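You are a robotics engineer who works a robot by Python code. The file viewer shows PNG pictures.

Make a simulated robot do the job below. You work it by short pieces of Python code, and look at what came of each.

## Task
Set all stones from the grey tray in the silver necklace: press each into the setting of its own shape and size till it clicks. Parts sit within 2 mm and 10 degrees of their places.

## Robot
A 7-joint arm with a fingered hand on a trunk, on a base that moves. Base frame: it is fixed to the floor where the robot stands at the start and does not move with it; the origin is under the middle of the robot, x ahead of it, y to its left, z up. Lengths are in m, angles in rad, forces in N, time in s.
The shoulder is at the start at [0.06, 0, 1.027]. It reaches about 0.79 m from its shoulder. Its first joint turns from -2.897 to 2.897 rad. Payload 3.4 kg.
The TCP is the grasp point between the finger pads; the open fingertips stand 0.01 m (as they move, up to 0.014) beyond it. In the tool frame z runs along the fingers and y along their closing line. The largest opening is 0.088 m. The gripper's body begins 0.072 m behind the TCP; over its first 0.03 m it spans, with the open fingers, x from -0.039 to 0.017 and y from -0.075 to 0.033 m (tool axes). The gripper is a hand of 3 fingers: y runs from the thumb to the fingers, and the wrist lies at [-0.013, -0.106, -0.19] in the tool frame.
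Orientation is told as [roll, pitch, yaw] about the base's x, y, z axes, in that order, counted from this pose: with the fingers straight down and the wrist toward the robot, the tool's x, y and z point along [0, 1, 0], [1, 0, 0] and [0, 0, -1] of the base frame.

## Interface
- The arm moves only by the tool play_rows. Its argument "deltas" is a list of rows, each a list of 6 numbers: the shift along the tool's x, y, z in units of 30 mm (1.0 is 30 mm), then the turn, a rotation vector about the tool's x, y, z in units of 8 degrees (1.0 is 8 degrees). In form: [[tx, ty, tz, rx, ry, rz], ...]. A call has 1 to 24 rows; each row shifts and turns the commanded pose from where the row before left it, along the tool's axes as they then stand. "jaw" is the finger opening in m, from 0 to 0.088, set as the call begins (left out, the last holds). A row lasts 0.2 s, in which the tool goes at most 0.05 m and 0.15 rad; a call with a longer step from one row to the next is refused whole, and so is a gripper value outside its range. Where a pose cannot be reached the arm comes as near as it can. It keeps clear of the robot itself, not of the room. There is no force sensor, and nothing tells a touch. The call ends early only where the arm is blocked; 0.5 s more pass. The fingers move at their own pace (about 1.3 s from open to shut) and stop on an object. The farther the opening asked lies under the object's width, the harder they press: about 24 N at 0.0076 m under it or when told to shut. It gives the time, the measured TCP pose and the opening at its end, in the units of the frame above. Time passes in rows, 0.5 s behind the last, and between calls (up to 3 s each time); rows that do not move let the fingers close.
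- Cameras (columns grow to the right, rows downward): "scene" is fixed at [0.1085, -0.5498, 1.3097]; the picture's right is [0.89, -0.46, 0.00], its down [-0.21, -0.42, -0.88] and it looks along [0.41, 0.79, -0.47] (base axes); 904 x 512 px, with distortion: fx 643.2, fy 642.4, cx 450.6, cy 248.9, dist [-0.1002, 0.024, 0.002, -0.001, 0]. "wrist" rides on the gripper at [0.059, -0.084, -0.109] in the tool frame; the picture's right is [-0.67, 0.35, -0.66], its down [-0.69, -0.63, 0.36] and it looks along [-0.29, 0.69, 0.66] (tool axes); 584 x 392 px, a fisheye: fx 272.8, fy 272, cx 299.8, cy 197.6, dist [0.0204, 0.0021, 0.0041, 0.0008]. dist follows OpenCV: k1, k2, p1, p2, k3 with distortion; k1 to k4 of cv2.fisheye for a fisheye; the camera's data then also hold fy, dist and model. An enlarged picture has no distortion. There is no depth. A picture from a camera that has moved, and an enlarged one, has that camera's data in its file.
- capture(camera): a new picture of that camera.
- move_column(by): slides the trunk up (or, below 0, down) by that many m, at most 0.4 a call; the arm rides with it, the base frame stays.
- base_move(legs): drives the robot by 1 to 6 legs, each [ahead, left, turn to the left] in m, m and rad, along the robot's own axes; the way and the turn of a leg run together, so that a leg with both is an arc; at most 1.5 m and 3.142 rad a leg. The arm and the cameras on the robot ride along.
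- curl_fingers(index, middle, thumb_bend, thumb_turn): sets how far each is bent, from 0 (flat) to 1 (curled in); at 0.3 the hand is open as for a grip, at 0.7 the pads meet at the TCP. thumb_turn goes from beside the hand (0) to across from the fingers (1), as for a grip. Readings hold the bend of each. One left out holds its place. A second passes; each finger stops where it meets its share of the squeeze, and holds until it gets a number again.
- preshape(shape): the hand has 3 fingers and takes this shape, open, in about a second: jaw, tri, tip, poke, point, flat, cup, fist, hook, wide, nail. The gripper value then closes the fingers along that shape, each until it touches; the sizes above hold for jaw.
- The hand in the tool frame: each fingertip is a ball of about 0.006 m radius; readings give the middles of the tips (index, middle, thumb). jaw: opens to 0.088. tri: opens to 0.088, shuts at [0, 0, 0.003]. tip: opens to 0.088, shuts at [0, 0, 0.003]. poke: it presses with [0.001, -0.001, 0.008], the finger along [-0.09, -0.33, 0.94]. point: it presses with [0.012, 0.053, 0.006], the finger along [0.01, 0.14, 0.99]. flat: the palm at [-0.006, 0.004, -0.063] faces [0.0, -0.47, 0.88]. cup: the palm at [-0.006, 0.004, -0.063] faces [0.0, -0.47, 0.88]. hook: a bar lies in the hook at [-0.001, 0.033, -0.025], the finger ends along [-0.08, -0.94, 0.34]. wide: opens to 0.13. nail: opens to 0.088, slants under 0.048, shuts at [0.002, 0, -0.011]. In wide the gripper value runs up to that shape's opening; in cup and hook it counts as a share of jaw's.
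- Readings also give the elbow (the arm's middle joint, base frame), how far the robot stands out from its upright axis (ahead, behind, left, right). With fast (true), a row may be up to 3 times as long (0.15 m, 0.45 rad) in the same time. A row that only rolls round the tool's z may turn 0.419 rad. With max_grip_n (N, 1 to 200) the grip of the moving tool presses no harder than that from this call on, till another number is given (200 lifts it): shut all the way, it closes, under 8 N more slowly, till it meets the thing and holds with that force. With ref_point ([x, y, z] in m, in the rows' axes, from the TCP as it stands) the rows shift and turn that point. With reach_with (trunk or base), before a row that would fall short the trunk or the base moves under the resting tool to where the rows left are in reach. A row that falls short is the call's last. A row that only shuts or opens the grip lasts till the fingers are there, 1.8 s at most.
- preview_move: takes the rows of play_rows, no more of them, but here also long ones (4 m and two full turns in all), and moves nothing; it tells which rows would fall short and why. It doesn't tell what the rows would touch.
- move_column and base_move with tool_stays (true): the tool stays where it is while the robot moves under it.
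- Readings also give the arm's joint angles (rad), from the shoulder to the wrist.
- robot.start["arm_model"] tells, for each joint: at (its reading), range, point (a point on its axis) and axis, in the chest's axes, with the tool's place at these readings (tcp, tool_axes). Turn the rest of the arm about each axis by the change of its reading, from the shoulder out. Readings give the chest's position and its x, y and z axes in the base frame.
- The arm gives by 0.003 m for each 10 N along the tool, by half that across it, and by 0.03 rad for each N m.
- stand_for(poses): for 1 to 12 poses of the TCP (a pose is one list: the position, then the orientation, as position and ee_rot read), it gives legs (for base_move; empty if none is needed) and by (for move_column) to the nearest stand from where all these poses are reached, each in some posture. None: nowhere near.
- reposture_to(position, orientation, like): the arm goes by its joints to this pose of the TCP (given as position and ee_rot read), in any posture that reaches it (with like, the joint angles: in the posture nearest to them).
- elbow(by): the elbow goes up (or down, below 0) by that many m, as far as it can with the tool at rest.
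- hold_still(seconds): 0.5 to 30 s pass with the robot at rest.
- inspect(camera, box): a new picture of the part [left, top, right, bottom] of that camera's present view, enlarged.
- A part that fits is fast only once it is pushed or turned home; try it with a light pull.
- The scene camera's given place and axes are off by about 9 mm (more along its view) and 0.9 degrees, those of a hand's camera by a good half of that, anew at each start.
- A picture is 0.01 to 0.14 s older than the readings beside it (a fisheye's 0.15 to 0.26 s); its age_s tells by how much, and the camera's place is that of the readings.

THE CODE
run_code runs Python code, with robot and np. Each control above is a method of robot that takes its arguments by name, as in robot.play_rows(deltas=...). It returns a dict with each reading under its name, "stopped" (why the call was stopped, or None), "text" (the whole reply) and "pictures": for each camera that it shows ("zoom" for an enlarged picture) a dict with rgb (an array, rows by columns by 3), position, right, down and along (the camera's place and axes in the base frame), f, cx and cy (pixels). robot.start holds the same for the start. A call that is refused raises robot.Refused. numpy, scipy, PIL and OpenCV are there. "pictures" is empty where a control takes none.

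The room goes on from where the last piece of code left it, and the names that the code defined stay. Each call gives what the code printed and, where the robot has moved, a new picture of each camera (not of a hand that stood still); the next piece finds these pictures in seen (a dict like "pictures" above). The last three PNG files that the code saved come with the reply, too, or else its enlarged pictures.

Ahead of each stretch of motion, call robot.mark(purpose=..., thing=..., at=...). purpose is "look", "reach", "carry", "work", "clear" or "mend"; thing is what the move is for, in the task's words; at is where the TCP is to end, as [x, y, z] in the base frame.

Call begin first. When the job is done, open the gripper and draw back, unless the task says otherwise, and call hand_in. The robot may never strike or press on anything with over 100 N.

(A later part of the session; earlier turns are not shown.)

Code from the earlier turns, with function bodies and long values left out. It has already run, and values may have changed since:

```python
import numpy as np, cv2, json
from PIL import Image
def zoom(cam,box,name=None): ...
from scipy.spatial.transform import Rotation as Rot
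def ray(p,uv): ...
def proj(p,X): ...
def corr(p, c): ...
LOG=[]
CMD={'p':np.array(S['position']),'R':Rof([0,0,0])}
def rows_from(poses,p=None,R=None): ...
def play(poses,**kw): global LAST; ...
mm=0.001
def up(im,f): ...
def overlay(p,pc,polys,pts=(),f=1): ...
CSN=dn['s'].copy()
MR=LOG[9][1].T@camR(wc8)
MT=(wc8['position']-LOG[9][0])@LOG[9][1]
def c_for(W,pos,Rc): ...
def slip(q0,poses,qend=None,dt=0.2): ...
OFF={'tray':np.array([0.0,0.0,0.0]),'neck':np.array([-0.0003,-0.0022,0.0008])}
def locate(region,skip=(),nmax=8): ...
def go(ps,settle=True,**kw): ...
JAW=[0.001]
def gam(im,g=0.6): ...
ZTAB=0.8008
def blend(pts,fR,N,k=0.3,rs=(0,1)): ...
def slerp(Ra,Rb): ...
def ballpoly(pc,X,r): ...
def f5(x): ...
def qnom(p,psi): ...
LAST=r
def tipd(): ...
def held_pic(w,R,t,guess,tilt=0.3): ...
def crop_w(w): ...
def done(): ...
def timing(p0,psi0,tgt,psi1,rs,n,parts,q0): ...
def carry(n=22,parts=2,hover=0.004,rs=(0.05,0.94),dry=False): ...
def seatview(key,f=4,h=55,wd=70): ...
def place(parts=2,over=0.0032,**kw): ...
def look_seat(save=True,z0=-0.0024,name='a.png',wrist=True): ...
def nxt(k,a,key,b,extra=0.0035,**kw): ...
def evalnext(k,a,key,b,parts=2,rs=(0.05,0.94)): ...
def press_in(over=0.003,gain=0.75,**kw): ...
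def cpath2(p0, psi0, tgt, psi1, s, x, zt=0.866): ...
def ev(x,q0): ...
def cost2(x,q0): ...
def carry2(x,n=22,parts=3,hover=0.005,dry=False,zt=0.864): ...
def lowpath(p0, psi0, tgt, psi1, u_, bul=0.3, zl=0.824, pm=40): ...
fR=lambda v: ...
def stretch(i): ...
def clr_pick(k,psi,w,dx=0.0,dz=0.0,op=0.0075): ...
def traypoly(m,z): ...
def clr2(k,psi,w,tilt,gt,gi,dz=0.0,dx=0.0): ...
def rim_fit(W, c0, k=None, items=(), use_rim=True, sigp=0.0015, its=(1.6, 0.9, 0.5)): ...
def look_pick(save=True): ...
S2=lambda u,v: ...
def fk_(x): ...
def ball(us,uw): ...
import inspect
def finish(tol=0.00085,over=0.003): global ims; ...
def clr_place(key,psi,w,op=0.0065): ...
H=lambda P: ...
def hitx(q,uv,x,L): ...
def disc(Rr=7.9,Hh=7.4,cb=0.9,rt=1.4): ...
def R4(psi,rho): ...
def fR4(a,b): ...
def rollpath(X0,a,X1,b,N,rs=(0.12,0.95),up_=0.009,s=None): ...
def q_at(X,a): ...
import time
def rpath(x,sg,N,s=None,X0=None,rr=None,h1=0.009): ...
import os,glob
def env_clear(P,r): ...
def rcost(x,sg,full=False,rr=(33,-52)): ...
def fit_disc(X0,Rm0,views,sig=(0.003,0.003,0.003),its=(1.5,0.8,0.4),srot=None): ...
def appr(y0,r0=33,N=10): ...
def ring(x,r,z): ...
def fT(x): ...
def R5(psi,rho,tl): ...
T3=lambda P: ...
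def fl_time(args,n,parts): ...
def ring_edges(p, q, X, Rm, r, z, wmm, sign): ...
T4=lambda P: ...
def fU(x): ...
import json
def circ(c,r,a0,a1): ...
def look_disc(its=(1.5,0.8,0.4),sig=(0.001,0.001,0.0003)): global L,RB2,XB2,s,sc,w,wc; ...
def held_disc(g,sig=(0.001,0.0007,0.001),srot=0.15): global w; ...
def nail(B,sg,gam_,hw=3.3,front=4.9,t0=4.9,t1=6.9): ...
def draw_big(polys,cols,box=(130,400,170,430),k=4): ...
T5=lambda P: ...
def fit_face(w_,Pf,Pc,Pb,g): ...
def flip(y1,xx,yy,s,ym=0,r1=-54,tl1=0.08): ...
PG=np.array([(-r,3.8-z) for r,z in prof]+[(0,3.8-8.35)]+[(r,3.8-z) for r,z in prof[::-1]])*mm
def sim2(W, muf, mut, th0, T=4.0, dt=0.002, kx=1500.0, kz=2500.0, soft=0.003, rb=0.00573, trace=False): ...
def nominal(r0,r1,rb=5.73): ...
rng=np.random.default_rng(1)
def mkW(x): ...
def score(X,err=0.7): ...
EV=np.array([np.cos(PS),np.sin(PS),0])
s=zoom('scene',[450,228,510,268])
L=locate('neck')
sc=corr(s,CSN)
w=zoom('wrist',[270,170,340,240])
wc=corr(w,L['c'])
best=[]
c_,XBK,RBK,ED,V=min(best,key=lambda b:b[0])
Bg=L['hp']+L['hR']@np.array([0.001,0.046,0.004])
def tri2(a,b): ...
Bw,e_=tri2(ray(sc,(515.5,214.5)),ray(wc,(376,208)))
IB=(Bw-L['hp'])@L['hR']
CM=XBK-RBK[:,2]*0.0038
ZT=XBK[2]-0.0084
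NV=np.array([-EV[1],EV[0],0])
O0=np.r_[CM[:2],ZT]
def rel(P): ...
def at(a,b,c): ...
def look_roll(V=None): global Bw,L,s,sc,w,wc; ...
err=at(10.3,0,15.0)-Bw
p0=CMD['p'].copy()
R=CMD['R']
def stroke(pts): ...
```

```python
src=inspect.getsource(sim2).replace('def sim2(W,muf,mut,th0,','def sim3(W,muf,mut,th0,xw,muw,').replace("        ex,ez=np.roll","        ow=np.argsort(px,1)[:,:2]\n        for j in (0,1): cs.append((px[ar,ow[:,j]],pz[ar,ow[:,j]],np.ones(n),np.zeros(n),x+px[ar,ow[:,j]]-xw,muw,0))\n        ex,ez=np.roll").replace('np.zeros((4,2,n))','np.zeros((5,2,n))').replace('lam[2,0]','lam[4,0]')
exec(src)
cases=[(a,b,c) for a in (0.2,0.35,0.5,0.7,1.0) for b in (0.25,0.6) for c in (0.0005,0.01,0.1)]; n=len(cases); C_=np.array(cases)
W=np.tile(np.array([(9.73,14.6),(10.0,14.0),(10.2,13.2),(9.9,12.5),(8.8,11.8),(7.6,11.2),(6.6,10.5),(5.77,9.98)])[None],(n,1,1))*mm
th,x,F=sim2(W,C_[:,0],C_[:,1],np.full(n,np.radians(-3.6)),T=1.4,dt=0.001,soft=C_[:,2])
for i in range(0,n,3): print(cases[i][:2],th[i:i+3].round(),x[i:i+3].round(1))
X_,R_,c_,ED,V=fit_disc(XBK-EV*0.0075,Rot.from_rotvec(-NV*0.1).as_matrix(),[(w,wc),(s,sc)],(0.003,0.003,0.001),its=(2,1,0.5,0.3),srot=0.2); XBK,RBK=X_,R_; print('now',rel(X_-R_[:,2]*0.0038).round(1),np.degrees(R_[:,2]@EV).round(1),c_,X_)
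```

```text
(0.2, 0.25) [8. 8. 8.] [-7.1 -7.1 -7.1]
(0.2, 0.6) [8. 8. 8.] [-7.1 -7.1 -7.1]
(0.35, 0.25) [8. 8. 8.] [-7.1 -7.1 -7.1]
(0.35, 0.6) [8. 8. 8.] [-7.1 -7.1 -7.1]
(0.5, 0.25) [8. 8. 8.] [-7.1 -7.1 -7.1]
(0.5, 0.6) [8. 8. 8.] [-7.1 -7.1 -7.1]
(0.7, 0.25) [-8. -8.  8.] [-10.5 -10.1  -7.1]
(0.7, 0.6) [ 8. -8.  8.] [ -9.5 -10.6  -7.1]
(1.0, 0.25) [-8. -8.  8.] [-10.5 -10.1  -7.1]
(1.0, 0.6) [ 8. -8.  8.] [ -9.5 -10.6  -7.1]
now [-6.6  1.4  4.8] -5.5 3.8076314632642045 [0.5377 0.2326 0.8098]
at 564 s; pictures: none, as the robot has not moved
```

```python
th,x,F,tr=sim2(W[[24,27]],np.array([1.0,1.0]),np.array([0.25,0.6]),np.full(2,np.radians(-3.6)),T=2.0,dt=0.001,soft=0.0005,trace=True); print(tr[:,1,:].round(1).tolist())
ZS=np.array([14.6,12.6,11.0,9.2,7.4,6.3,6.3])
def mkW(x): n=len(x); return np.stack([x-8.3,np.tile(ZS,(n,1))],2)     # x measured from the wall
def score(X,c=16,err=0.7,full=False):
    n=len(X); r_=np.random.default_rng(int(rng.integers(1e9))); mf=r_.choice([0.15,0.25,0.4,0.7,1.1],c); mt=r_.uniform(0.15,0.8,c); mw=np.where(r_.random(c)<0.6,mt,r_.uniform(0.15,0.8,c))
    W=np.repeat(mkW(X),c,0)+np.tile(r_.uniform(-err,err,(c,1,2)),(n,1,1)); T_=lambda a:np.tile(a,n)
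    th,x,F=sim3(W*mm,T_(mf),T_(mt),T_(np.radians(r_.choice([7.6,-7.6,-7.6],c))),T_(-r_.uniform(8.25,8.9,c)*mm),T_(mw),T=2.4,dt=0.003,soft=T_(r_.choice([0.0005,0.003],c)))
    ok=((th>74)&(th<115))*1.0; return (ok.reshape(n,c),th.reshape(n,c),F.reshape(n,c))+((mf,mt,mw) if full else ())
mu_=np.array([15.0,16.0,16.8,17.0,16.5,15.5,14.3]); sd_=np.full(7,1.1); t0=time.time()
while time.time()-t0<40:
    X=mu_+sd_*(0.7*np.cumsum(rng.standard_normal((50,7)),1)/1.5+0.6*rng.standard_normal((50,7))); X[:,6]=np.maximum(X[:,6],13.6); ok,th,F=score(X); sc_=ok.mean(1)-0.02*F.mean(1); el=X[np.argsort(-sc_)[:9]]
    mu_=el.mean(0); sd_*=0.92; print(round(time.time()-t0),ok.mean().round(2),ok.mean(1).max().round(2),mu_.round(2))
ok,th,F,mf,mt,mw=score(mu_[None],c=300,full=True); print(ok.mean(),[(m_,ok[0][mf==m_].mean().round(2),F[0][mf==m_].max().round(1)) for m_ in np.unique(mf)],[(ok[0][(mw>a)&(mw<a+0.22)].mean().round(2)) for a in (0.15,0.37,0.58)])
```

```text
[[-3.6, -0.0, 0.0, 9.7, 14.6], [-7.6, -0.3, 0.0, 10.0, 14.1], [-5.8, -0.3, 0.1, 10.2, 13.5], [-0.4, -0.9, 0.1, 10.1, 12.8], [4.5, -1.8, 0.1, 9.4, 12.2], [8.0, -3.0, 0.2, 8.4, 11.7], [16.7, -4.3, 0.2, 7.4, 11.1], [30.1, -5.3, 0.1, 6.6, 10.5], [36.7, -6.0, 0.1, 5.8, 10.0], [7.6, -9.5, 0.0, 5.8, 10.0]]
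3 0.85 1.0 [15.46 16.5  17.69 17.3  16.53 15.54 14.15]
7 0.88 1.0 [15.6  17.16 18.12 17.37 16.92 15.64 14.53]
10 0.72 1.0 [15.86 17.11 17.91 17.44 16.72 15.51 14.01]
13 0.9 1.0 [16.03 17.38 18.25 17.66 17.12 15.89 14.35]
17 0.88 1.0 [15.86 17.27 18.25 17.86 16.67 15.84 14.3 ]
20 0.87 1.0 [15.9  17.61 18.54 17.89 16.5  15.77 14.34]
23 0.96 1.0 [15.85 17.27 18.37 17.9  16.51 15.79 14.5 ]
27 0.86 1.0 [15.68 17.16 18.07 18.13 16.66 15.68 14.11]
30 0.95 1.0 [15.83 17.45 18.72 18.43 16.9  16.07 14.45]
33 0.87 1.0 [15.84 17.35 18.48 18.62 16.55 15.64 14.22]
37 0.98 1.0 [16.08 17.59 18.77 19.01 16.81 15.7  14.48]
40 0.98 1.0 [16.34 17.72 18.95 19.3  17.07 15.85 14.64]
43 0.94 1.0 [16.33 17.39 18.8  19.26 17.16 15.89 14.67]
0.9833333333333333 [(np.float64(0.15), np.float64(0.98), np.float64(0.2)), (np.float64(0.25), np.float64(0.98), np.float64(0.2)), (np.float64(0.4), np.float64(0.99), np.float64(0.2)), (np.float64(0.7), np.float64(0.98), np.float64(0.2)), (np.float64(1.1), np.float64(0.98), np.float64(0.2))] [np.float64(0.98), np.float64(0.98), np.float64(0.98)]
at 564 s; pictures: none, as the robot has not moved
```

```python
PW_=np.arctan(0.1236); EW=np.array([np.cos(PW_),np.sin(PW_),0]); NW=np.array([-EW[1],EW[0],0]); W0=np.array([0.4833,0.2808,0.8012])
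def wl(P): return np.array([(P-W0)@EW,-(P-W0)@NW,(P-W0)[2]])*1000      # along the board, out from it, over the table
def wp(a,b,c): return W0+(EW*a-NW*b+[0,0,c])*mm
CM=XBK-RBK[:,2]*0.0038; a0,d0_,_=wl(CM); print(a0,d0_)
off=L['hp']-CMD['p']; p0=CMD['p'].copy(); R0_=CMD['R']; RV=R5(np.degrees(PW_),6,-0.03); BV=np.array([3.2,-0.5,-11.0])*mm
tg=wp(a0,d0_+17,30)-RV@BV-off; p1=p0+EV*0.004+[0,0,0.012]
robot.mark(purpose='mend',thing='fallen blue stone',at=tg.tolist())
play([(p0+(p1-p0)*0.5,R0_),(p1,R0_)])
aps=blend([p1,p1+[0.006,-0.008,0.010],tg+[0,0,0.012],tg],slerp(R0_,RV),9); print([np.round(wl(p+off)).tolist() for p,R in aps])
pv=robot.preview_move(deltas=rows_from(aps))['text']; assert pv.startswith('every row'),pv
go(aps,jaw=0.005); JAW[0]=0.005; OFF['neck']=off.copy(); L=locate('neck'); print(LAST['fingertips'],wl(L['hp']+L['hR']@BV))
```

```text
48.28028086077178 55.05062261209064
t 564.7 gap 0.0794 q [0.62, 0.251, 1.077, 1.939, -0.782, 0.791, 1.143]    meas-cmd mm [ 1.5  1.1 -0.9] rot [0.006  0.001  0.0038]
[[21.0, 46.0, 33.0], [23.0, 49.0, 34.0], [28.0, 55.0, 36.0], [33.0, 60.0, 35.0], [39.0, 65.0, 32.0], [44.0, 69.0, 29.0], [48.0, 73.0, 24.0], [49.0, 74.0, 20.0], [49.0, 74.0, 19.0]]
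t 567.3 gap 0.0058 q [0.96, 0.349, 1.222, 2.032, -0.731, 0.367, 0.648]    meas-cmd mm [ 0.7  0.7 -1.5] rot [ 0.0042 -0.0012  0.0012]
   locate neck [('orangeR', 32), ('yellowR', 31), ('redR', 32), ('pinkR', 32)] cost 5 hand-CMD [-0.2 -1.2 -1.6] rot [ 2. -2.  2.]
[[0.003, 0.0092, -0.0108], [-0.0072, -0.0032, -0.0395], [0.0019, -0.0102, -0.0106]] [49.1378 72.8846 28.7991]
at 567 s; pictures: scene, wrist, 2207_zoom.png, 2208_zoom.png, 2209_zoom.png
```

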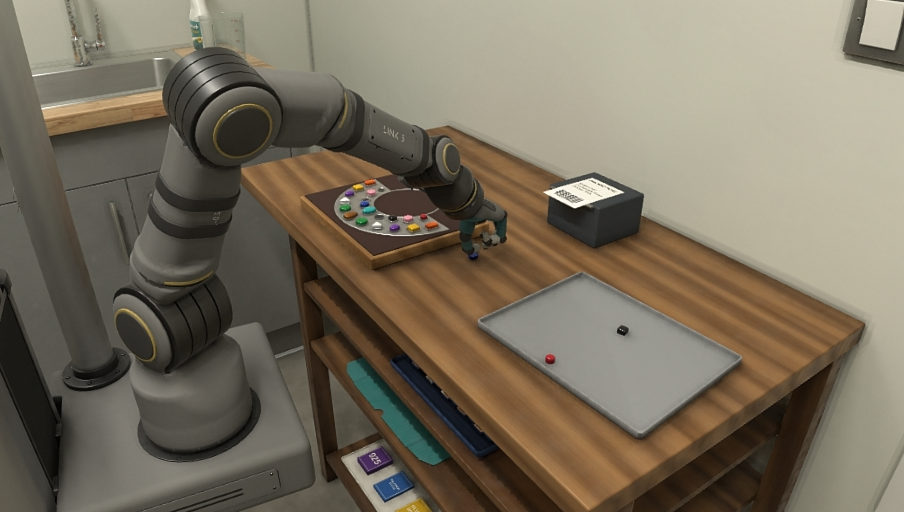

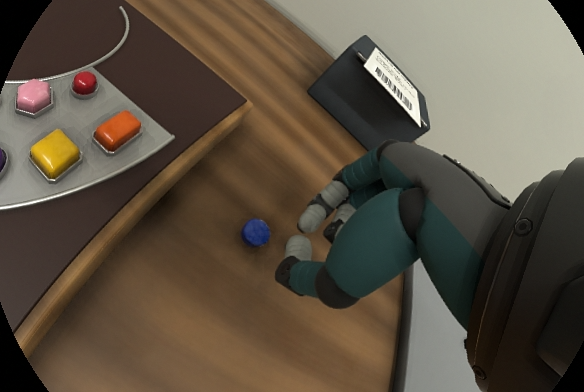

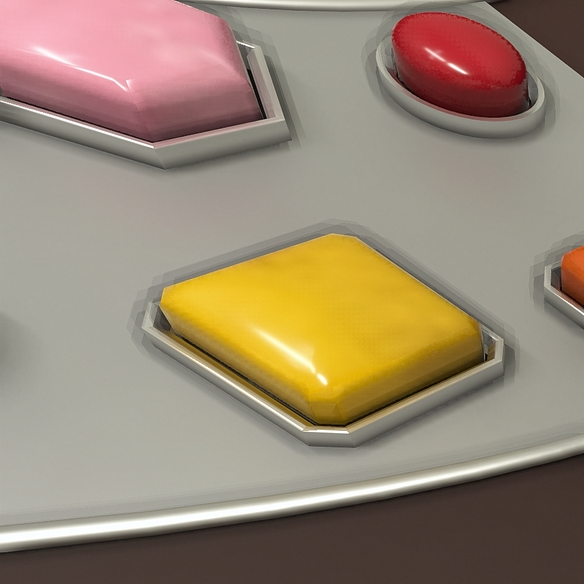

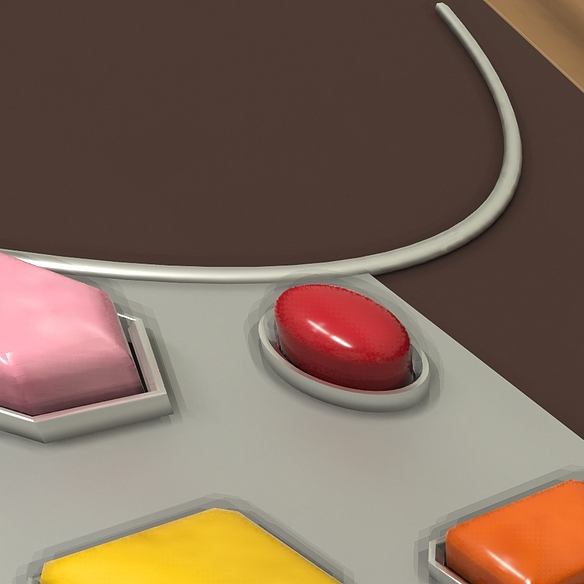

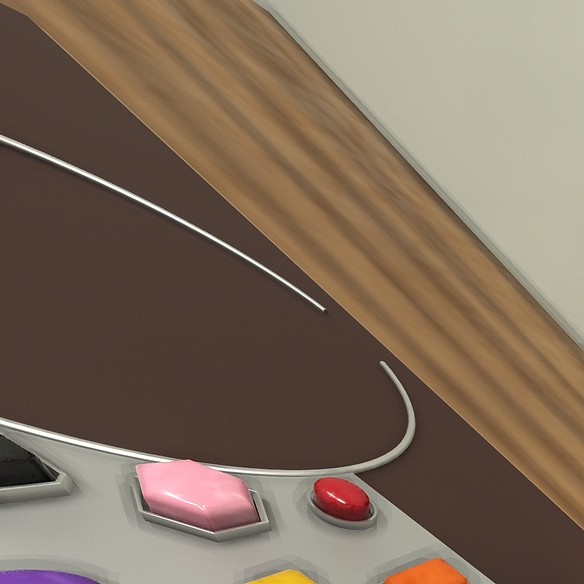

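```python
w=zoom('wrist',[140,110,280,250]); wc=corr(w,L['c']); s=zoom('scene',[425,222,500,272]); sc=corr(s,CSN)
ln=[np.array([wp(20,0,z),wp(100,0,z)]) for z in (0,18)]
import cv2
def lines(p,q,k=1):
    im=np.ascontiguousarray(gam(p['rgb'],0.6))
    for l in ln:
        for t in np.linspace(0,1,14): u,v=proj(q,l[0]*(1-t)+l[1]*t)[0]; cv2.circle(im,(int(round(u)),int(round(v))),1,(0,255,255),-1)
    return im
Image.fromarray(np.hstack([np.pad(lines(s,sc),((0,71),(0,0),(0,0))),lines(w,wc)])).save('a.png')
X_,R_,c_,ED,V=fit_disc(XBK,RBK,[(w,wc)],(0.003,0.003,0.0003),its=(2,1,0.5,0.3),srot=0.2); print(wl(X_-R_[:,2]*0.0038),R_[:,2],c_,wl(wc['position']))
```

```text
[48.0412 54.8487  4.7609] [-0.0533  0.0397  0.9978] 1.1188309349344723 [-40.3028  26.8635 132.2134]
at 567 s; pictures: a.png
```

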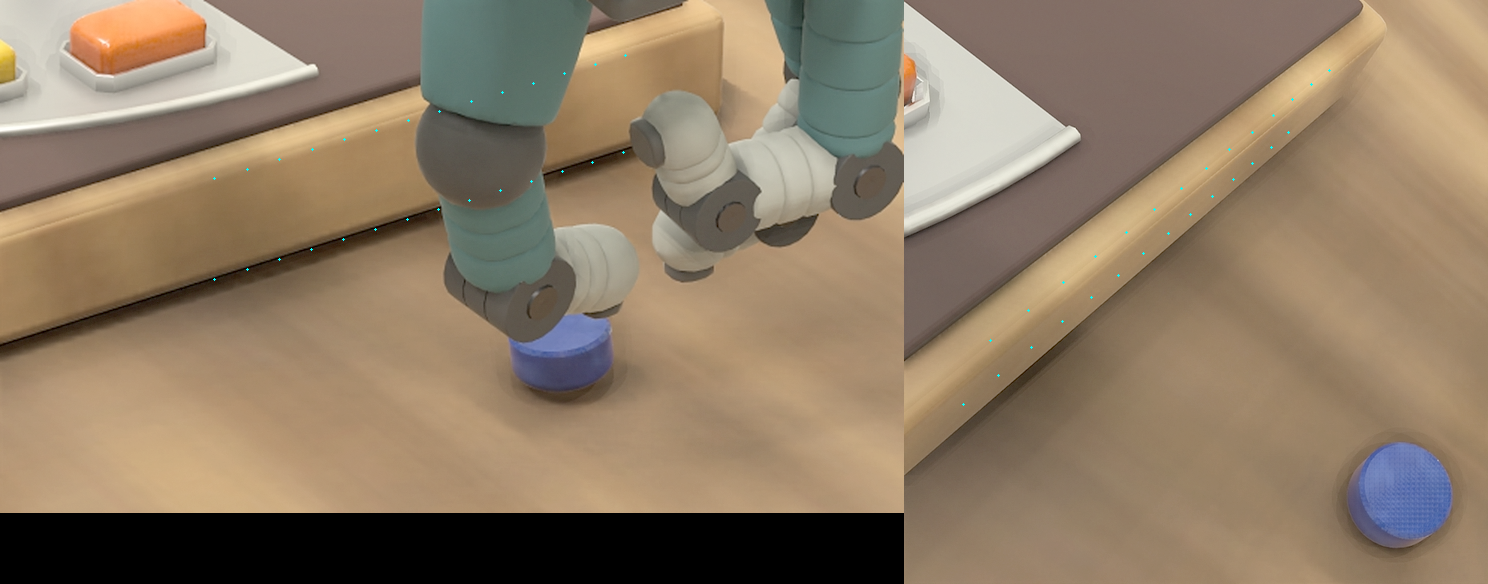

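```python
W0=W0-NW*0.0025; off=L['hp']-CMD['p']; R=CMD['R']; B0=L['hp']+L['hR']@BV; a0=48.1; d1=wl(B0)[1]
ps=[(wp(a0,d,h)-R@BV-off,R) for d,h in [(d1,26),(d1,20),(d1-0.5,14),(d1-2,10.3),(d1-5,9.0)]+[(d1-5-(d1-5-17.8)*u,8.9) for u in np.sin(np.linspace(0,np.pi/2,12)[1:])]]
robot.mark(purpose='mend',thing='fallen blue stone',at=ps[-1][0].tolist()); go(ps); OFF['neck']=off.copy()
L=locate('neck'); print('pads',wl(L['hp']+L['hR']@BV).round(1)); w=zoom('wrist',[240,195,330,285]); wc=corr(w,L['c']); s=zoom('scene',[425,225,485,265]); sc=corr(s,CSN)
Image.fromarray(gam(np.hstack([s['rgb'],w['rgb'][35:548]]),0.6)).save('a.png')
```

```text
t 571.4 gap 0.0058 q [0.588, 0.309, 0.962, 2.04, -0.887, 0.33, 0.942]    meas-cmd mm [ 0.6  0.8 -0.6] rot [ 0.0022 -0.0002  0.0002]
   locate neck [('orangeR', 45), ('yellowR', 31), ('redR', 33), ('pinkR', 31), ('purpleR', 35), ('blackR', 31)] cost 13 hand-CMD [-0.4 -1.7 -0.8] rot [ 1. -3. -1.]
pads [47.8 18.3  9.8]
at 571 s; pictures: scene, wrist, a.png
```

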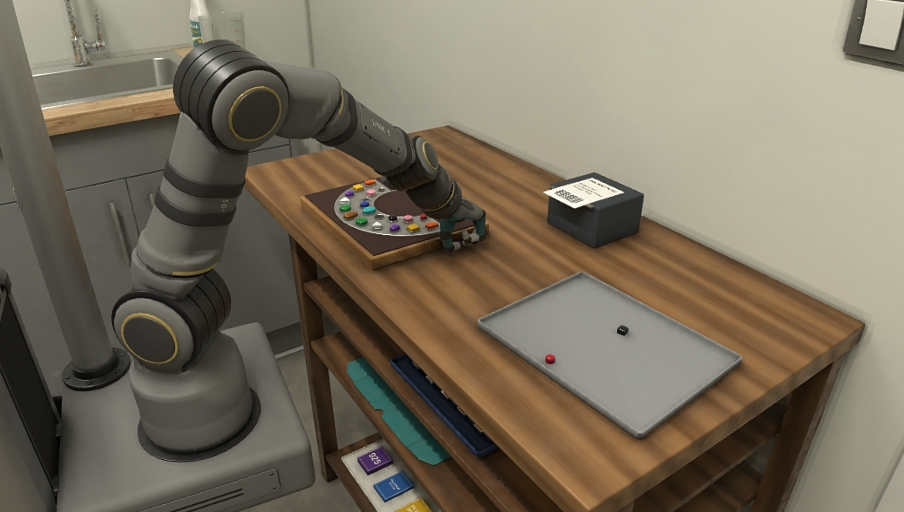

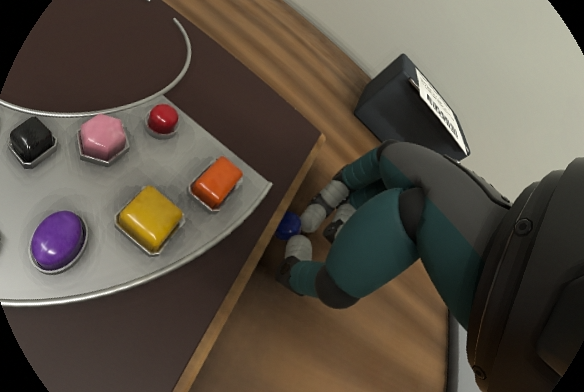

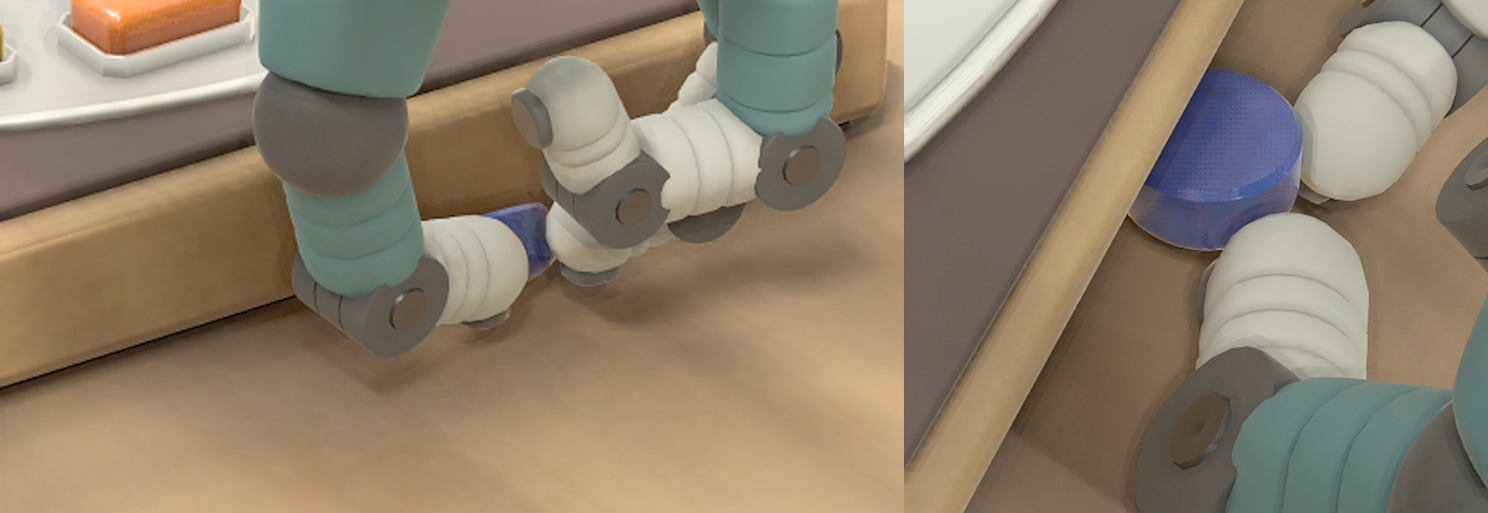

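```python
off=L['hp']-CMD['p']; p0=CMD['p'].copy(); R0_=CMD['R']; RK=R5(np.degrees(PW_),18,0.12); p1=p0-NW*0.003+[0,0,0.019]
tg=wp(49,16.5,24)-RK@IB-off; robot.mark(purpose='mend',thing='fallen blue stone',at=tg.tolist())
aps=blend([p1,p1+[0,0,0.014],tg+[0,0,0.010],tg],slerp(R0_,RK),9); qn=np.array(LAST['joint angles'])
qs=slip(qn,[(p0,R0_),(p1,R0_)]+aps)[1]; print(qs[-1].round(2),np.abs(np.diff(qs,axis=0)).max().round(2))
print([[wl(p+off+R@b).round().tolist() for b in (IB,np.array([0.001,-0.045,0.003]))] for p,R in aps[::2]])
pv=robot.preview_move(deltas=rows_from([(p1,R0_)]+aps))['text']; assert pv.startswith('every row'),pv
play([(p0+(p1-p0)*[0.7,0.7,0.35],R0_),(p1,R0_)]); go(aps,jaw=0.08); JAW[0]=0.08; OFF['neck']=off.copy(); print(LAST['fingertips'])
def look_roll():
    global L,s,w,sc,wc,Bw
    L=locate('neck'); Bw=L['hp']+L['hR']@IB; s=zoom('scene',[428,227,473,257]); w=zoom('wrist',[275,160,345,230]); sc,wc=corr(s,CSN),corr(w,L['c']); print('   ball',wl(Bw).round(2))
    Image.fromarray(gam(np.hstack([overlay(s,sc,[ballpoly(sc,Bw,0.00573)],[]),overlay(w,wc,[ballpoly(wc,Bw,0.00573)],[])[35:548]]),0.6)).save('a.png')
look_roll()
```

```text
[ 1.22  0.41  1.56  2.09 -0.41  0.49  0.49] 0.12
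[[[95.0, 22.0, 16.0], [4.0, 22.0, 15.0]], [[87.0, 21.0, 24.0], [-5.0, 21.0, 26.0]], [[71.0, 19.0, 28.0], [-21.0, 21.0, 34.0]], [[54.0, 17.0, 28.0], [-37.0, 20.0, 38.0]], [[49.0, 16.0, 24.0], [-42.0, 20.0, 35.0]]]
t 572.4 gap 0.0058 q [0.695, 0.288, 1.068, 2.018, -0.768, 0.374, 0.82]    meas-cmd mm [ 1.  -0.1 -1.3] rot [ 0.0042 -0.0012  0.0002]
t 575.1 gap 0.0791 q [1.208, 0.435, 1.557, 2.082, -0.459, 0.497, 0.522]    meas-cmd mm [ 1.2 -0.6  0.2] rot [-0.0003 -0.0041  0.0008]
[[-0.0003, 0.0465, 0.0029], [-0.0069, -0.0024, -0.0394], [0.0, -0.0468, 0.0016]]
   locate neck [('orangeR', 32), ('yellowR', 31), ('purpleR', 32), ('redR', 33), ('pinkR', 31), ('blackR', 32), ('blueR', 56), ('greenR', 32)] cost 18 hand-CMD [-0.1 -1.4 -1.3] rot [ 3. -6.  0.]
   ball [49.38 16.25 23.72]
at 575 s; pictures: scene, wrist, a.png
```

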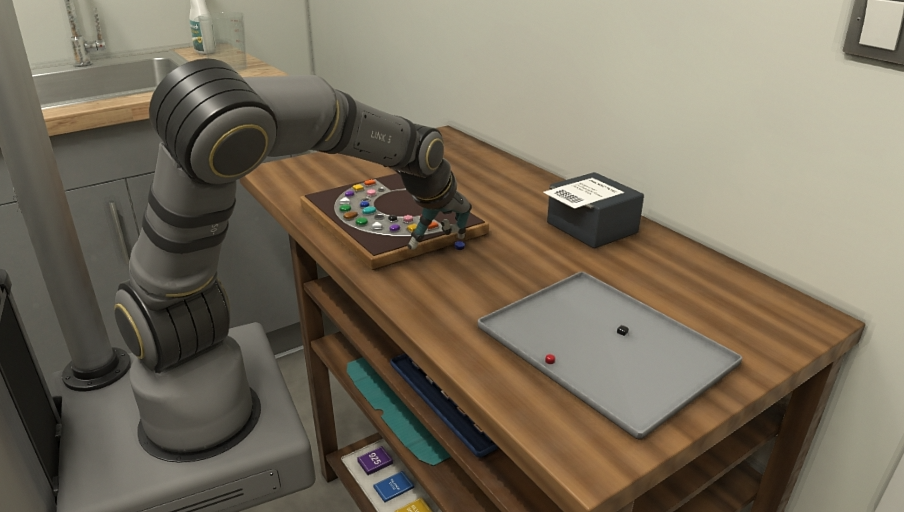

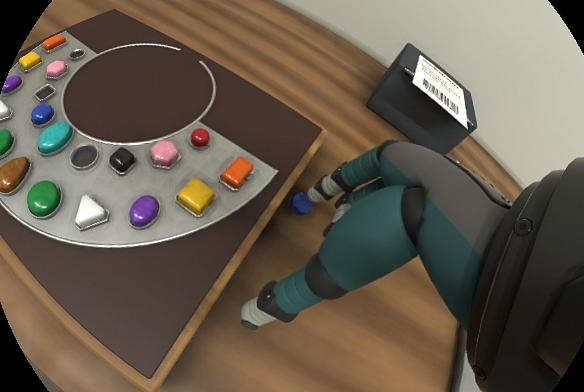

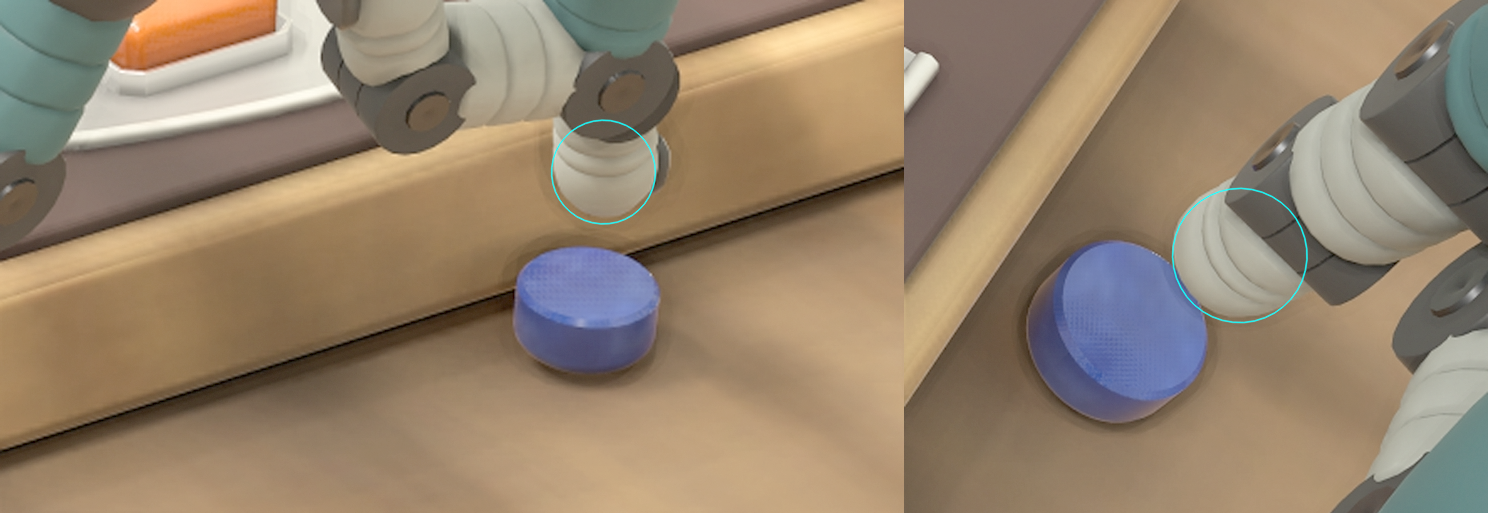

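```python
best=[]
for n0 in [(0,0),(0.12,0),(-0.12,0),(0,0.12),(0,-0.12)]:
    X_,R_,c_,ED,V=fit_disc(wp(49,10,8.4),Rot.from_rotvec([n0[0],n0[1],0]).as_matrix(),[(w,wc),(s,sc)],(0.003,0.003,0.002),its=(2.5,1.5,0.8,0.4),srot=0.2); best.append((c_,X_,R_,ED,V))
c_,XBK,RBK,ED,V=min(best,key=lambda b:b[0]); CMw=wl(XBK-RBK[:,2]*0.0038); print('centre',CMw.round(2),'back',wl(XBK).round(2),'lean along/out',np.degrees([RBK[:,2]@EW,-RBK[:,2]@NW]).round(1),round(c_,1),'gap',min(wl(v)[1] for v in V).round(2))
Bs,e_=tri2(ray(sc,(604,169)),ray(wc,(336,254+35))); print('ball',wl(Bs).round(2),e_)
def score2(xs,zs,gap,c=400,err=0.7):
    r_=np.random.default_rng(3); mf=r_.choice([0.15,0.25,0.4,0.7,1.1],c); mt=r_.uniform(0.15,0.9,c); mw=np.where(r_.random(c)<0.6,mt,r_.uniform(0.15,0.8,c))
    W=np.c_[np.array(xs)-gap,zs][None]+r_.uniform(-err,err,(c,1,2))
    th,x,F=sim3(W*mm,mf,mt,np.full(c,np.radians(5.0)),-(gap+r_.uniform(-0.6,0.6,c)).clip(8.25)*mm,mw,T=2.6,dt=0.003,soft=r_.choice([0.0005,0.003],c)); ok=(th>74)&(th<115)
    return ok.mean().round(2),[ok[mf==m_].mean().round(2) for m_ in np.unique(mf)],F.max().round(1)
g_=CMw[1]; zs=[14.6,12.6,11.0,9.2,7.4,6.3,6.3]
for xs in ([g_+8,g_+9,g_+9.5,18.9,17,15.8,14.6],[g_+7.5,g_+8.3,18.7,18.5,17,15.8,14.6],[g_+7,g_+7.5,18.0,18.0,17,15.8,14.6],[g_+8,g_+8.5,18.7,18.0,16.7,15.6,14.6]): print(np.round(xs,1),score2(xs,zs,g_))
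```

```text
centre [49.88 12.17  4.19] back [49.99 12.66  7.96] lean along/out [1.8 7.4] 6.2 gap 4.02
ball [49.44 16.25 23.96] 0.00017458103047342707
[20.2 21.2 21.7 18.9 17.  15.8 14.6] (np.float64(0.83), [np.float64(1.0), np.float64(1.0), np.float64(0.68), np.float64(0.55), np.float64(0.92)], np.float64(4.4))
[19.7 20.5 18.7 18.5 17.  15.8 14.6] (np.float64(1.0), [np.float64(1.0), np.float64(1.0), np.float64(1.0), np.float64(1.0), np.float64(1.0)], np.float64(1.3))
[19.2 19.7 18.  18.  17.  15.8 14.6] (np.float64(1.0), [np.float64(1.0), np.float64(1.0), np.float64(1.0), np.float64(1.0), np.float64(1.0)], np.float64(0.4))
[20.2 20.7 18.7 18.  16.7 15.6 14.6] (np.float64(1.0), [np.float64(1.0), np.float64(1.0), np.float64(1.0), np.float64(1.0), np.float64(1.0)], np.float64(1.5))
at 575 s; pictures: none, as the robot has not moved
```

```python
def stroke(pts):
    off=Bw-CMD['p']; R=CMD['R']; OFF['neck']=L['hp']-CMD['p']; ps=[(wp(*p)-off,R) for p in pts]; robot.mark(purpose='mend',thing='fallen blue stone',at=ps[-1][0].tolist()); go(ps); look_roll()
A_=49.9; stroke([(A_,18,20.5),(A_,19.1,16.8),(A_,19.4,14.6)]); b=wl(Bw)
if abs(b[0]-A_)<1.0 and abs(b[1]-19.4)<1.3 and b[2]>13:
    stroke([(A_,19.6,13.4),(A_,19.8,12.3),(A_,19.1,11.4),(A_,18.3,10.7),(A_,18.1,9.8),(A_,17.9,8.9)])
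```

```text
t 576.6 gap 0.0791 q [1.185, 0.44, 1.517, 2.096, -0.469, 0.469, 0.518]    meas-cmd mm [ 1.9  0.2 -1.4] rot [-0.0003 -0.0041  0.0008]
   locate neck [('orangeR', 32), ('yellowR', 31), ('purpleR', 32), ('redR', 34), ('pinkR', 32), ('blackR', 32), ('blueR', 56), ('greenR', 32)] cost 19 hand-CMD [-0.3 -1.4 -1.7] rot [ 3. -6.  0.]
   ball [49.7  19.39 14.31]
t 578.7 gap 0.0791 q [1.161, 0.435, 1.489, 2.103, -0.476, 0.447, 0.527]    meas-cmd mm [ 0.8 -1.8  0.6] rot [ 0.0007 -0.0101 -0.0012]
   locate neck [('orangeR', 32), ('yellowR', 31), ('purpleR', 32), ('redR', 34), ('pinkR', 32), ('blackR', 32), ('blueR', 56), ('greenR', 32)] cost 19 hand-CMD [ 0.3 -2.1 -0.7] rot [  3. -12.  -3.]
   ball [50.57 18.78 10.14]
at 579 s; pictures: scene, wrist, a.png
```

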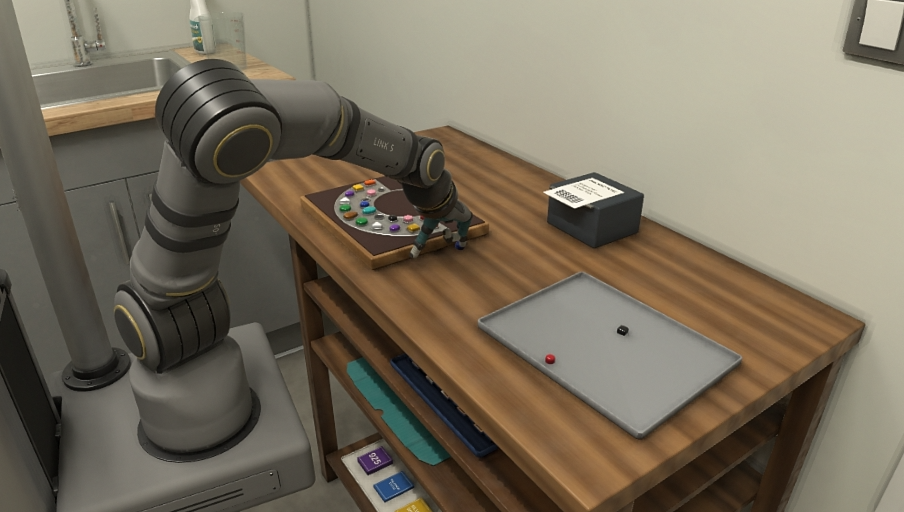

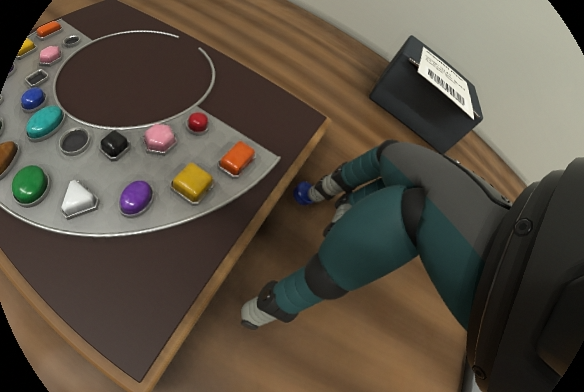

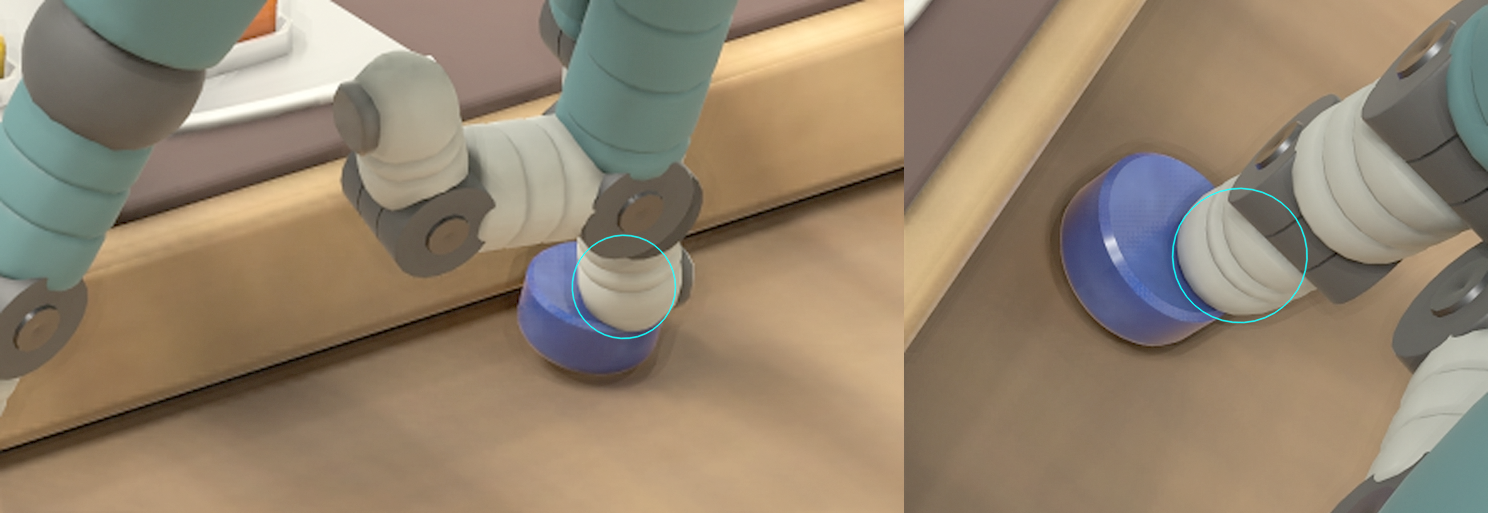

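```python
def fit_now(X0,R0_,verbose=True):
    best=[]
    for n0 in [(0,0),(0.15,0),(-0.15,0),(0,0.15),(0,-0.15)]:
        Rg=Rot.from_rotvec(EW*n0[0]+NW*n0[1]).as_matrix()@R0_
        X_,R_,c_,ED,V=fit_disc(X0,Rg,[(w,wc),(s,sc)],(0.003,0.003,0.002),its=(2.0,1.2,0.7,0.4),srot=0.3); best.append((c_/max(sum(len(e[0]) for e in ED),1)**1.5,X_,R_,ED,V,c_))
    _,X_,R_,ED,V,c_=min(best,key=lambda b:b[0]); n=R_[:,2]
    print('   centre',wl(X_-n*0.0038).round(2),'lean along',np.degrees(np.arcsin(n@EW)).round(1),'out',np.degrees(np.arctan2(-n@NW,n[2])).round(1),round(c_,1),[len(e[0]) for e in ED],'gap',min(wl(v)[1] for v in V).round(2),'low',min(wl(v)[2] for v in V).round(2))
    Image.fromarray(gam(np.hstack([overlay(s,sc,[V[:48],ballpoly(sc,Bw,0.00573)],[ED[1][0]])[150:450,450:780].repeat(2,0).repeat(2,1),overlay(w,wc,[V[:48],ballpoly(wc,Bw,0.00573)],[ED[0][0]])[130:430,100:450].repeat(2,0).repeat(2,1)]),0.6)).save('a.png'); return X_,R_
XBK,RBK=fit_now(wp(50.3,13.5,8.0),Rot.from_rotvec(EW*0.35).as_matrix())
Bs,e_=tri2(ray(sc,(628,280)),ray(wc,(339,250+35))); d=Bs-XBK; h=d@RBK[:,2]; c=d-h*RBK[:,2]; print('ball',wl(Bs).round(2),e_,'over back',h*1000,'contact radius',np.linalg.norm(c)*1000,'along',c@EW*1000)
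```

```text
centre [50.28 12.68  4.56] lean along 5.8 out 12.9 2.6 [35, 42] gap 4.45 low -0.63
ball [51.03 18.81 10.68] 0.0003310830813808644 over back 3.57962223068528 contact radius 4.610940570264192 along 0.0004507746477576561
at 579 s; pictures: a.png
```

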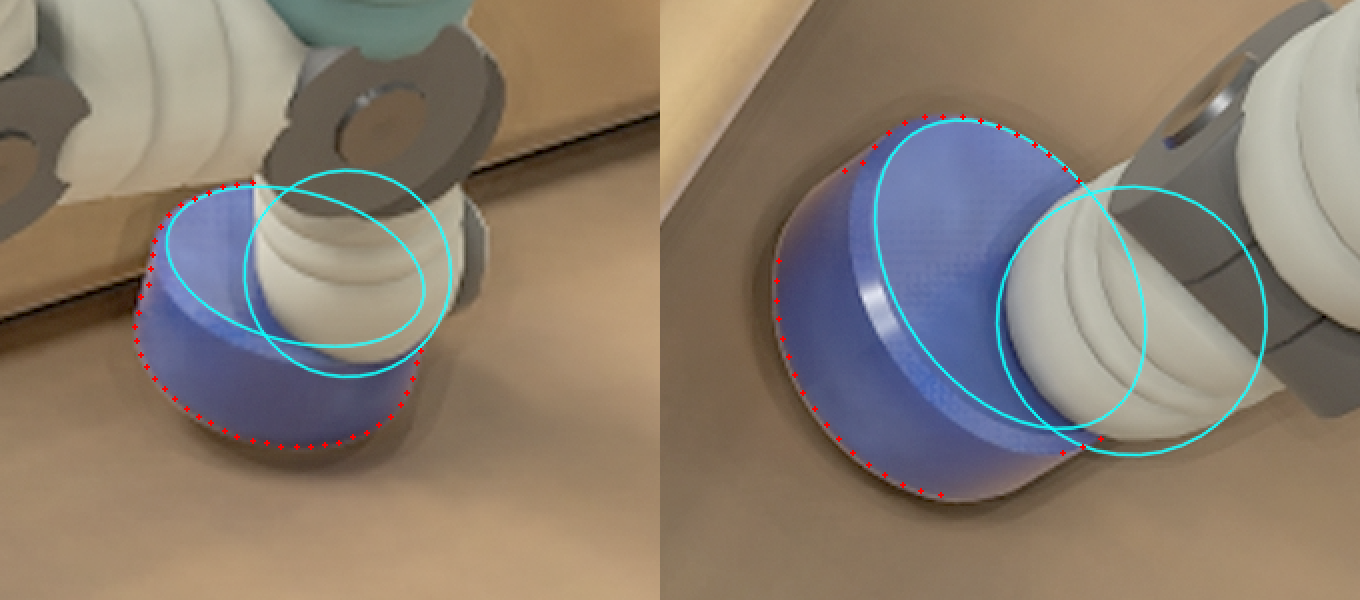

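```python
def sim4(W,P,th0,xw,T,dt=0.003,trace=False,rb=0.00573,hold=0.5):
    # P: dict of arrays muf,mut,muw,pad (m/N),soft (m/s/N),rt,rf (rolling friction, m)
    n=len(W); m=0.004; I=m*20.7e-6; mb=0.03; th=-th0.copy(); ar=np.arange(n); one,zero=np.ones(n),np.zeros(n)
    def poly(th): c,s=np.cos(th)[:,None],np.sin(th)[:,None]; return c*PG[:,0]-s*PG[:,1],s*PG[:,0]+c*PG[:,1]
    px,pz=poly(th); x=zero.copy(); z=-pz.min(1); vx=zero.copy(); vz=zero.copy(); om=zero.copy(); B=W[:,0].copy(); V_=np.zeros((n,2)); Fm=zero.copy(); lam=np.zeros((5,3,n)); tr=[]
    K=np.array([1800.,2300.]); D=2*np.sqrt(K*mb); me=mb+dt*D+dt*dt*K; k=W.shape[1]-1
    for it in range(int((T+hold)/dt)):
        u=min(it*dt/T,1)*k; i=min(int(u),k-1); C=W[:,i]+(W[:,i+1]-W[:,i])*(u-i)
        V_=(mb*V_+dt*K*(C-B))/me; vz=vz-9.81*dt; px,pz=poly(th); o=np.argsort(pz,1)[:,:2]; ow=np.argsort(px,1)[:,:2]; cs=[]
        for j in (0,1): cs.append((px[ar,o[:,j]],pz[ar,o[:,j]],zero,one,z+pz[ar,o[:,j]],P['mut'],P['rt'],0))
        for j in (0,1): cs.append((px[ar,ow[:,j]],pz[ar,ow[:,j]],one,zero,x+px[ar,ow[:,j]]-xw,P['muw'],None,0))
        ex,ez=np.roll(px,-1,1)-px,np.roll(pz,-1,1)-pz; bx,bz=(B[:,0]-x)[:,None],(B[:,1]-z)[:,None]
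        t=np.clip(((bx-px)*ex+(bz-pz)*ez)/(ex*ex+ez*ez),0,1); qx,qz=px+t*ex,pz+t*ez; d=np.hypot(qx-bx,qz-bz); j=d.argmin(1); qx,qz,d=qx[ar,j],qz[ar,j],d[ar,j]
        nx,nz=(qx-bx[:,0])/d,(qz-bz[:,0])/d; pen=np.minimum(d-rb,0)/2; cs.append((qx-nx*pen,qz-nz*pen,nx,nz,d-rb,P['muf'],P['rf'],1))
        for ci,(rx,rz,nx,nz,g,mu,rr,isb) in enumerate(cs):      # warm start
            lam[ci]*=(g<0.0002); fx,fz=lam[ci,0]*nx-lam[ci,1]*nz,lam[ci,0]*nz+lam[ci,1]*nx; vx=vx+fx/m; vz=vz+fz/m; om=om+(rx*fz-rz*fx+lam[ci,2])/I
            if isb: V_=V_-np.c_[fx/me[0],fz/me[1]]
        for rep in range(8):
            for ci,(rx,rz,nx,nz,g,mu,rr,isb) in enumerate(cs):
                for a,(dx,dz) in enumerate(((nx,nz),(-nz,nx))):
                    c=rx*dz-rz*dx; v=vx*dx+vz*dz+om*c; wi=1/m+c*c/I; l0=lam[ci,a]
                    if isb: v=v-V_[:,0]*dx-V_[:,1]*dz; wi=wi+dx*dx/me[0]+dz*dz/me[1]
                    if a==0: Rr=(P['pad'] if isb else 0.00005)/0.02/dt; l=np.maximum(l0-(v+np.where(g>0,g/dt,g/0.02)+Rr*l0)/(wi+Rr),0)
                    else: Rr=(P['soft'] if isb else 0.0002)/dt; l=np.clip(l0-(v+Rr*l0)/(wi+Rr),-mu*lam[ci,0],mu*lam[ci,0])
                    dl=l-l0; lam[ci,a]=l; vx=vx+dl*dx/m; vz=vz+dl*dz/m; om=om+dl*c/I
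                    if isb: V_=V_-np.c_[dl*dx/me[0],dl*dz/me[1]]
                if rr is not None: l=np.clip(lam[ci,2]-om*I,-rr*lam[ci,0],rr*lam[ci,0]); om=om+(l-lam[ci,2])/I; lam[ci,2]=l
        x=x+vx*dt; z=z+vz*dt; th=th+om*dt; B=B+V_*dt; lo=B[:,1]<rb-0.0005; B[lo,1]=rb-0.0005; V_[lo,1]=np.maximum(V_[lo,1],0); Fm=np.maximum(Fm,lam[4,0]/dt)
        if trace and it%int(0.2/dt)==0: tr.append(np.c_[-np.degrees(th),x*1000,lam[4,0]/dt,B*1000])
    return (-np.degrees(th),x*1000,Fm,B*1000)+((np.array(tr),) if trace else ())
n=1500; r_=np.random.default_rng(5)
PP=dict(muf=r_.uniform(0.3,1.6,n),mut=r_.uniform(0.2,1.2,n),pad=r_.uniform(0.0004,0.00065,n),soft=10**r_.uniform(-4,-1.7,n),rt=r_.choice([0,0.0001,0.0005,0.001],n),rf=r_.choice([0,0.0001,0.001,0.002,0.003],n)); PP['muw']=PP['mut']*r_.uniform(0.6,1.1,n)
H2=np.array([(19.4,14.6),(19.6,13.4),(19.8,12.3),(19.1,11.4),(18.3,10.7),(18.1,9.8),(17.9,8.9)])+[-12.17,0.5]; E2=r_.uniform(-0.5,0.5,(n,1,2))+[0.3,0]
H1=np.array([(9.73,14.6),(10.0,14.0),(10.2,13.2),(9.9,12.5),(8.8,11.8),(7.6,11.2),(6.6,10.5),(5.77,9.98)]); t0=time.time()
th2,x2,F2,B2=sim4((H2[None]+E2)*mm,PP,np.full(n,np.radians(7.6)),-0.01217,1.2,hold=0.8)
th1,x1,F1,B1=sim4((H1[None]+r_.uniform(-0.4,0.4,(n,1,2)))*mm,PP,np.full(n,np.radians(-3.6)),-1.0,1.4,hold=0.8); print(time.time()-t0)
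ok2=(abs(th2-14)<6)&(abs(x2-0.5)<1.0); ok1=(th1<2)&(abs(x1+6.8)<1.3); print(ok2.sum(),ok1.sum(),(ok1&ok2).sum())
for nm,ok in (('2',ok2),('1',ok1),('both',ok1&ok2)):
    if ok.sum(): print(nm,{k:np.percentile(v[ok],[10,50,90]).round(4).tolist() for k,v in PP.items()})
print(np.histogram(th2,bins=[-20,0,10,20,30,45,60,75,200])[0],F2[ok2].mean(),B2[ok2].mean(0)+[12.17,-0.5])
```

```text
6.347320795059204
0 63 0
1 {'muf': [0.3671, 0.9566, 1.5447], 'mut': [0.3621, 0.6369, 0.797], 'pad': [0.0004, 0.0005, 0.0006], 'soft': [0.0031, 0.0084, 0.0159], 'rt': [0.0, 0.0001, 0.001], 'rf': [0.001, 0.003, 0.003], 'muw': [0.3328, 0.5231, 0.7274]}
code255:40: RuntimeWarning: Mean of empty slice.
  print(np.histogram(th2,bins=[-20,0,10,20,30,45,60,75,200])[0],F2[ok2].mean(),B2[ok2].mean(0)+[12.17,-0.5])
numpy/_core/_methods.py:144: RuntimeWarning: invalid value encountered in scalar divide
  ret = ret.dtype.type(ret / rcount)
numpy/_core/_methods.py:136: RuntimeWarning: invalid value encountered in divide
  ret = um.true_divide(
[   0 1010  484    2    0    0    1    3] nan [nan nan]
at 579 s; pictures: none, as the robot has not moved
```

```python
m_=(th2>10)&(th2<20); print(np.percentile(x2[m_],[5,50,95]),np.percentile(F2[m_],[5,50,95]),np.percentile(x2,[5,50,95]),np.percentile(F2,[5,50,95]))
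fl=sorted(glob.glob('pics/*_zoom.png'),key=lambda f:int(os.path.basename(f).split('_')[0]))[-60:]
def loadp(f): j=json.load(open(f.replace('.png','.json'))); j={k:(np.array(v) if isinstance(v,list) else v) for k,v in j.items()}; j['rgb']=np.array(Image.open(f).convert('RGB')); return j
iV=[i for i,(p,R,r) in enumerate(LOG) if abs(r['time_s']-571.4)<0.1][0]; pV,RVv,_=LOG[iV]
cand=[f for f in fl if np.linalg.norm(np.array(json.load(open(f.replace('.png','.json')))['position'])-(pV+RVv@MT))<0.012]; print(cand)
wv=loadp(cand[-1]); hpV=pV+np.array([-0.4,-1.7,-0.8])*mm; RV2=Rot.from_rotvec([0.001,-0.003,-0.001]).as_matrix()@RVv; qv=corr(wv,c_for(wv,hpV+RV2@MT,RV2@MR))
Image.fromarray(up(gam(wv['rgb'][80:320,200:440],0.6),4)).save('a.png')
for tl in (0,-0.2,-0.4):
    X_,R_,c_,ED,V=fit_disc(wp(49,9,8.6),Rot.from_rotvec(EW*tl).as_matrix(),[(wv,qv)],(0.003,0.003,0.0007),its=(2.0,1.2,0.7,0.4),srot=0.3); n_=R_[:,2]
    print(wl(X_-n_*0.0038).round(2),np.degrees([n_@EW,-n_@NW]).round(1),round(c_,1),len(ED[0][0]),'gap',min(wl(v)[1] for v in V).round(2),'low',min(wl(v)[2] for v in V).round(2))
```

```text
[-1.6302 -1.353  -1.1133] [3.1574 3.7182 4.316 ] [-1.7101 -1.3333 -0.9946] [3.113  3.6896 4.3583]
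['pics/2215_zoom.png', 'pics/2216_zoom.png', 'pics/2217_zoom.png', 'pics/2218_zoom.png', 'pics/2219_zoom.png', 'pics/2220_zoom.png', 'pics/2221_zoom.png']
[50.21  7.81  4.83] [-7.4  0.7] 1.5 24 gap -0.14 low 0.3
[49.44  8.02  5.37] [  4.9 -32. ] 2.2 30 gap -0.33 low -1.45
[49.41  7.98  5.4 ] [  5.1 -32.3] 1.3 29 gap -0.35 low -1.46
at 579 s; pictures: a.png
```

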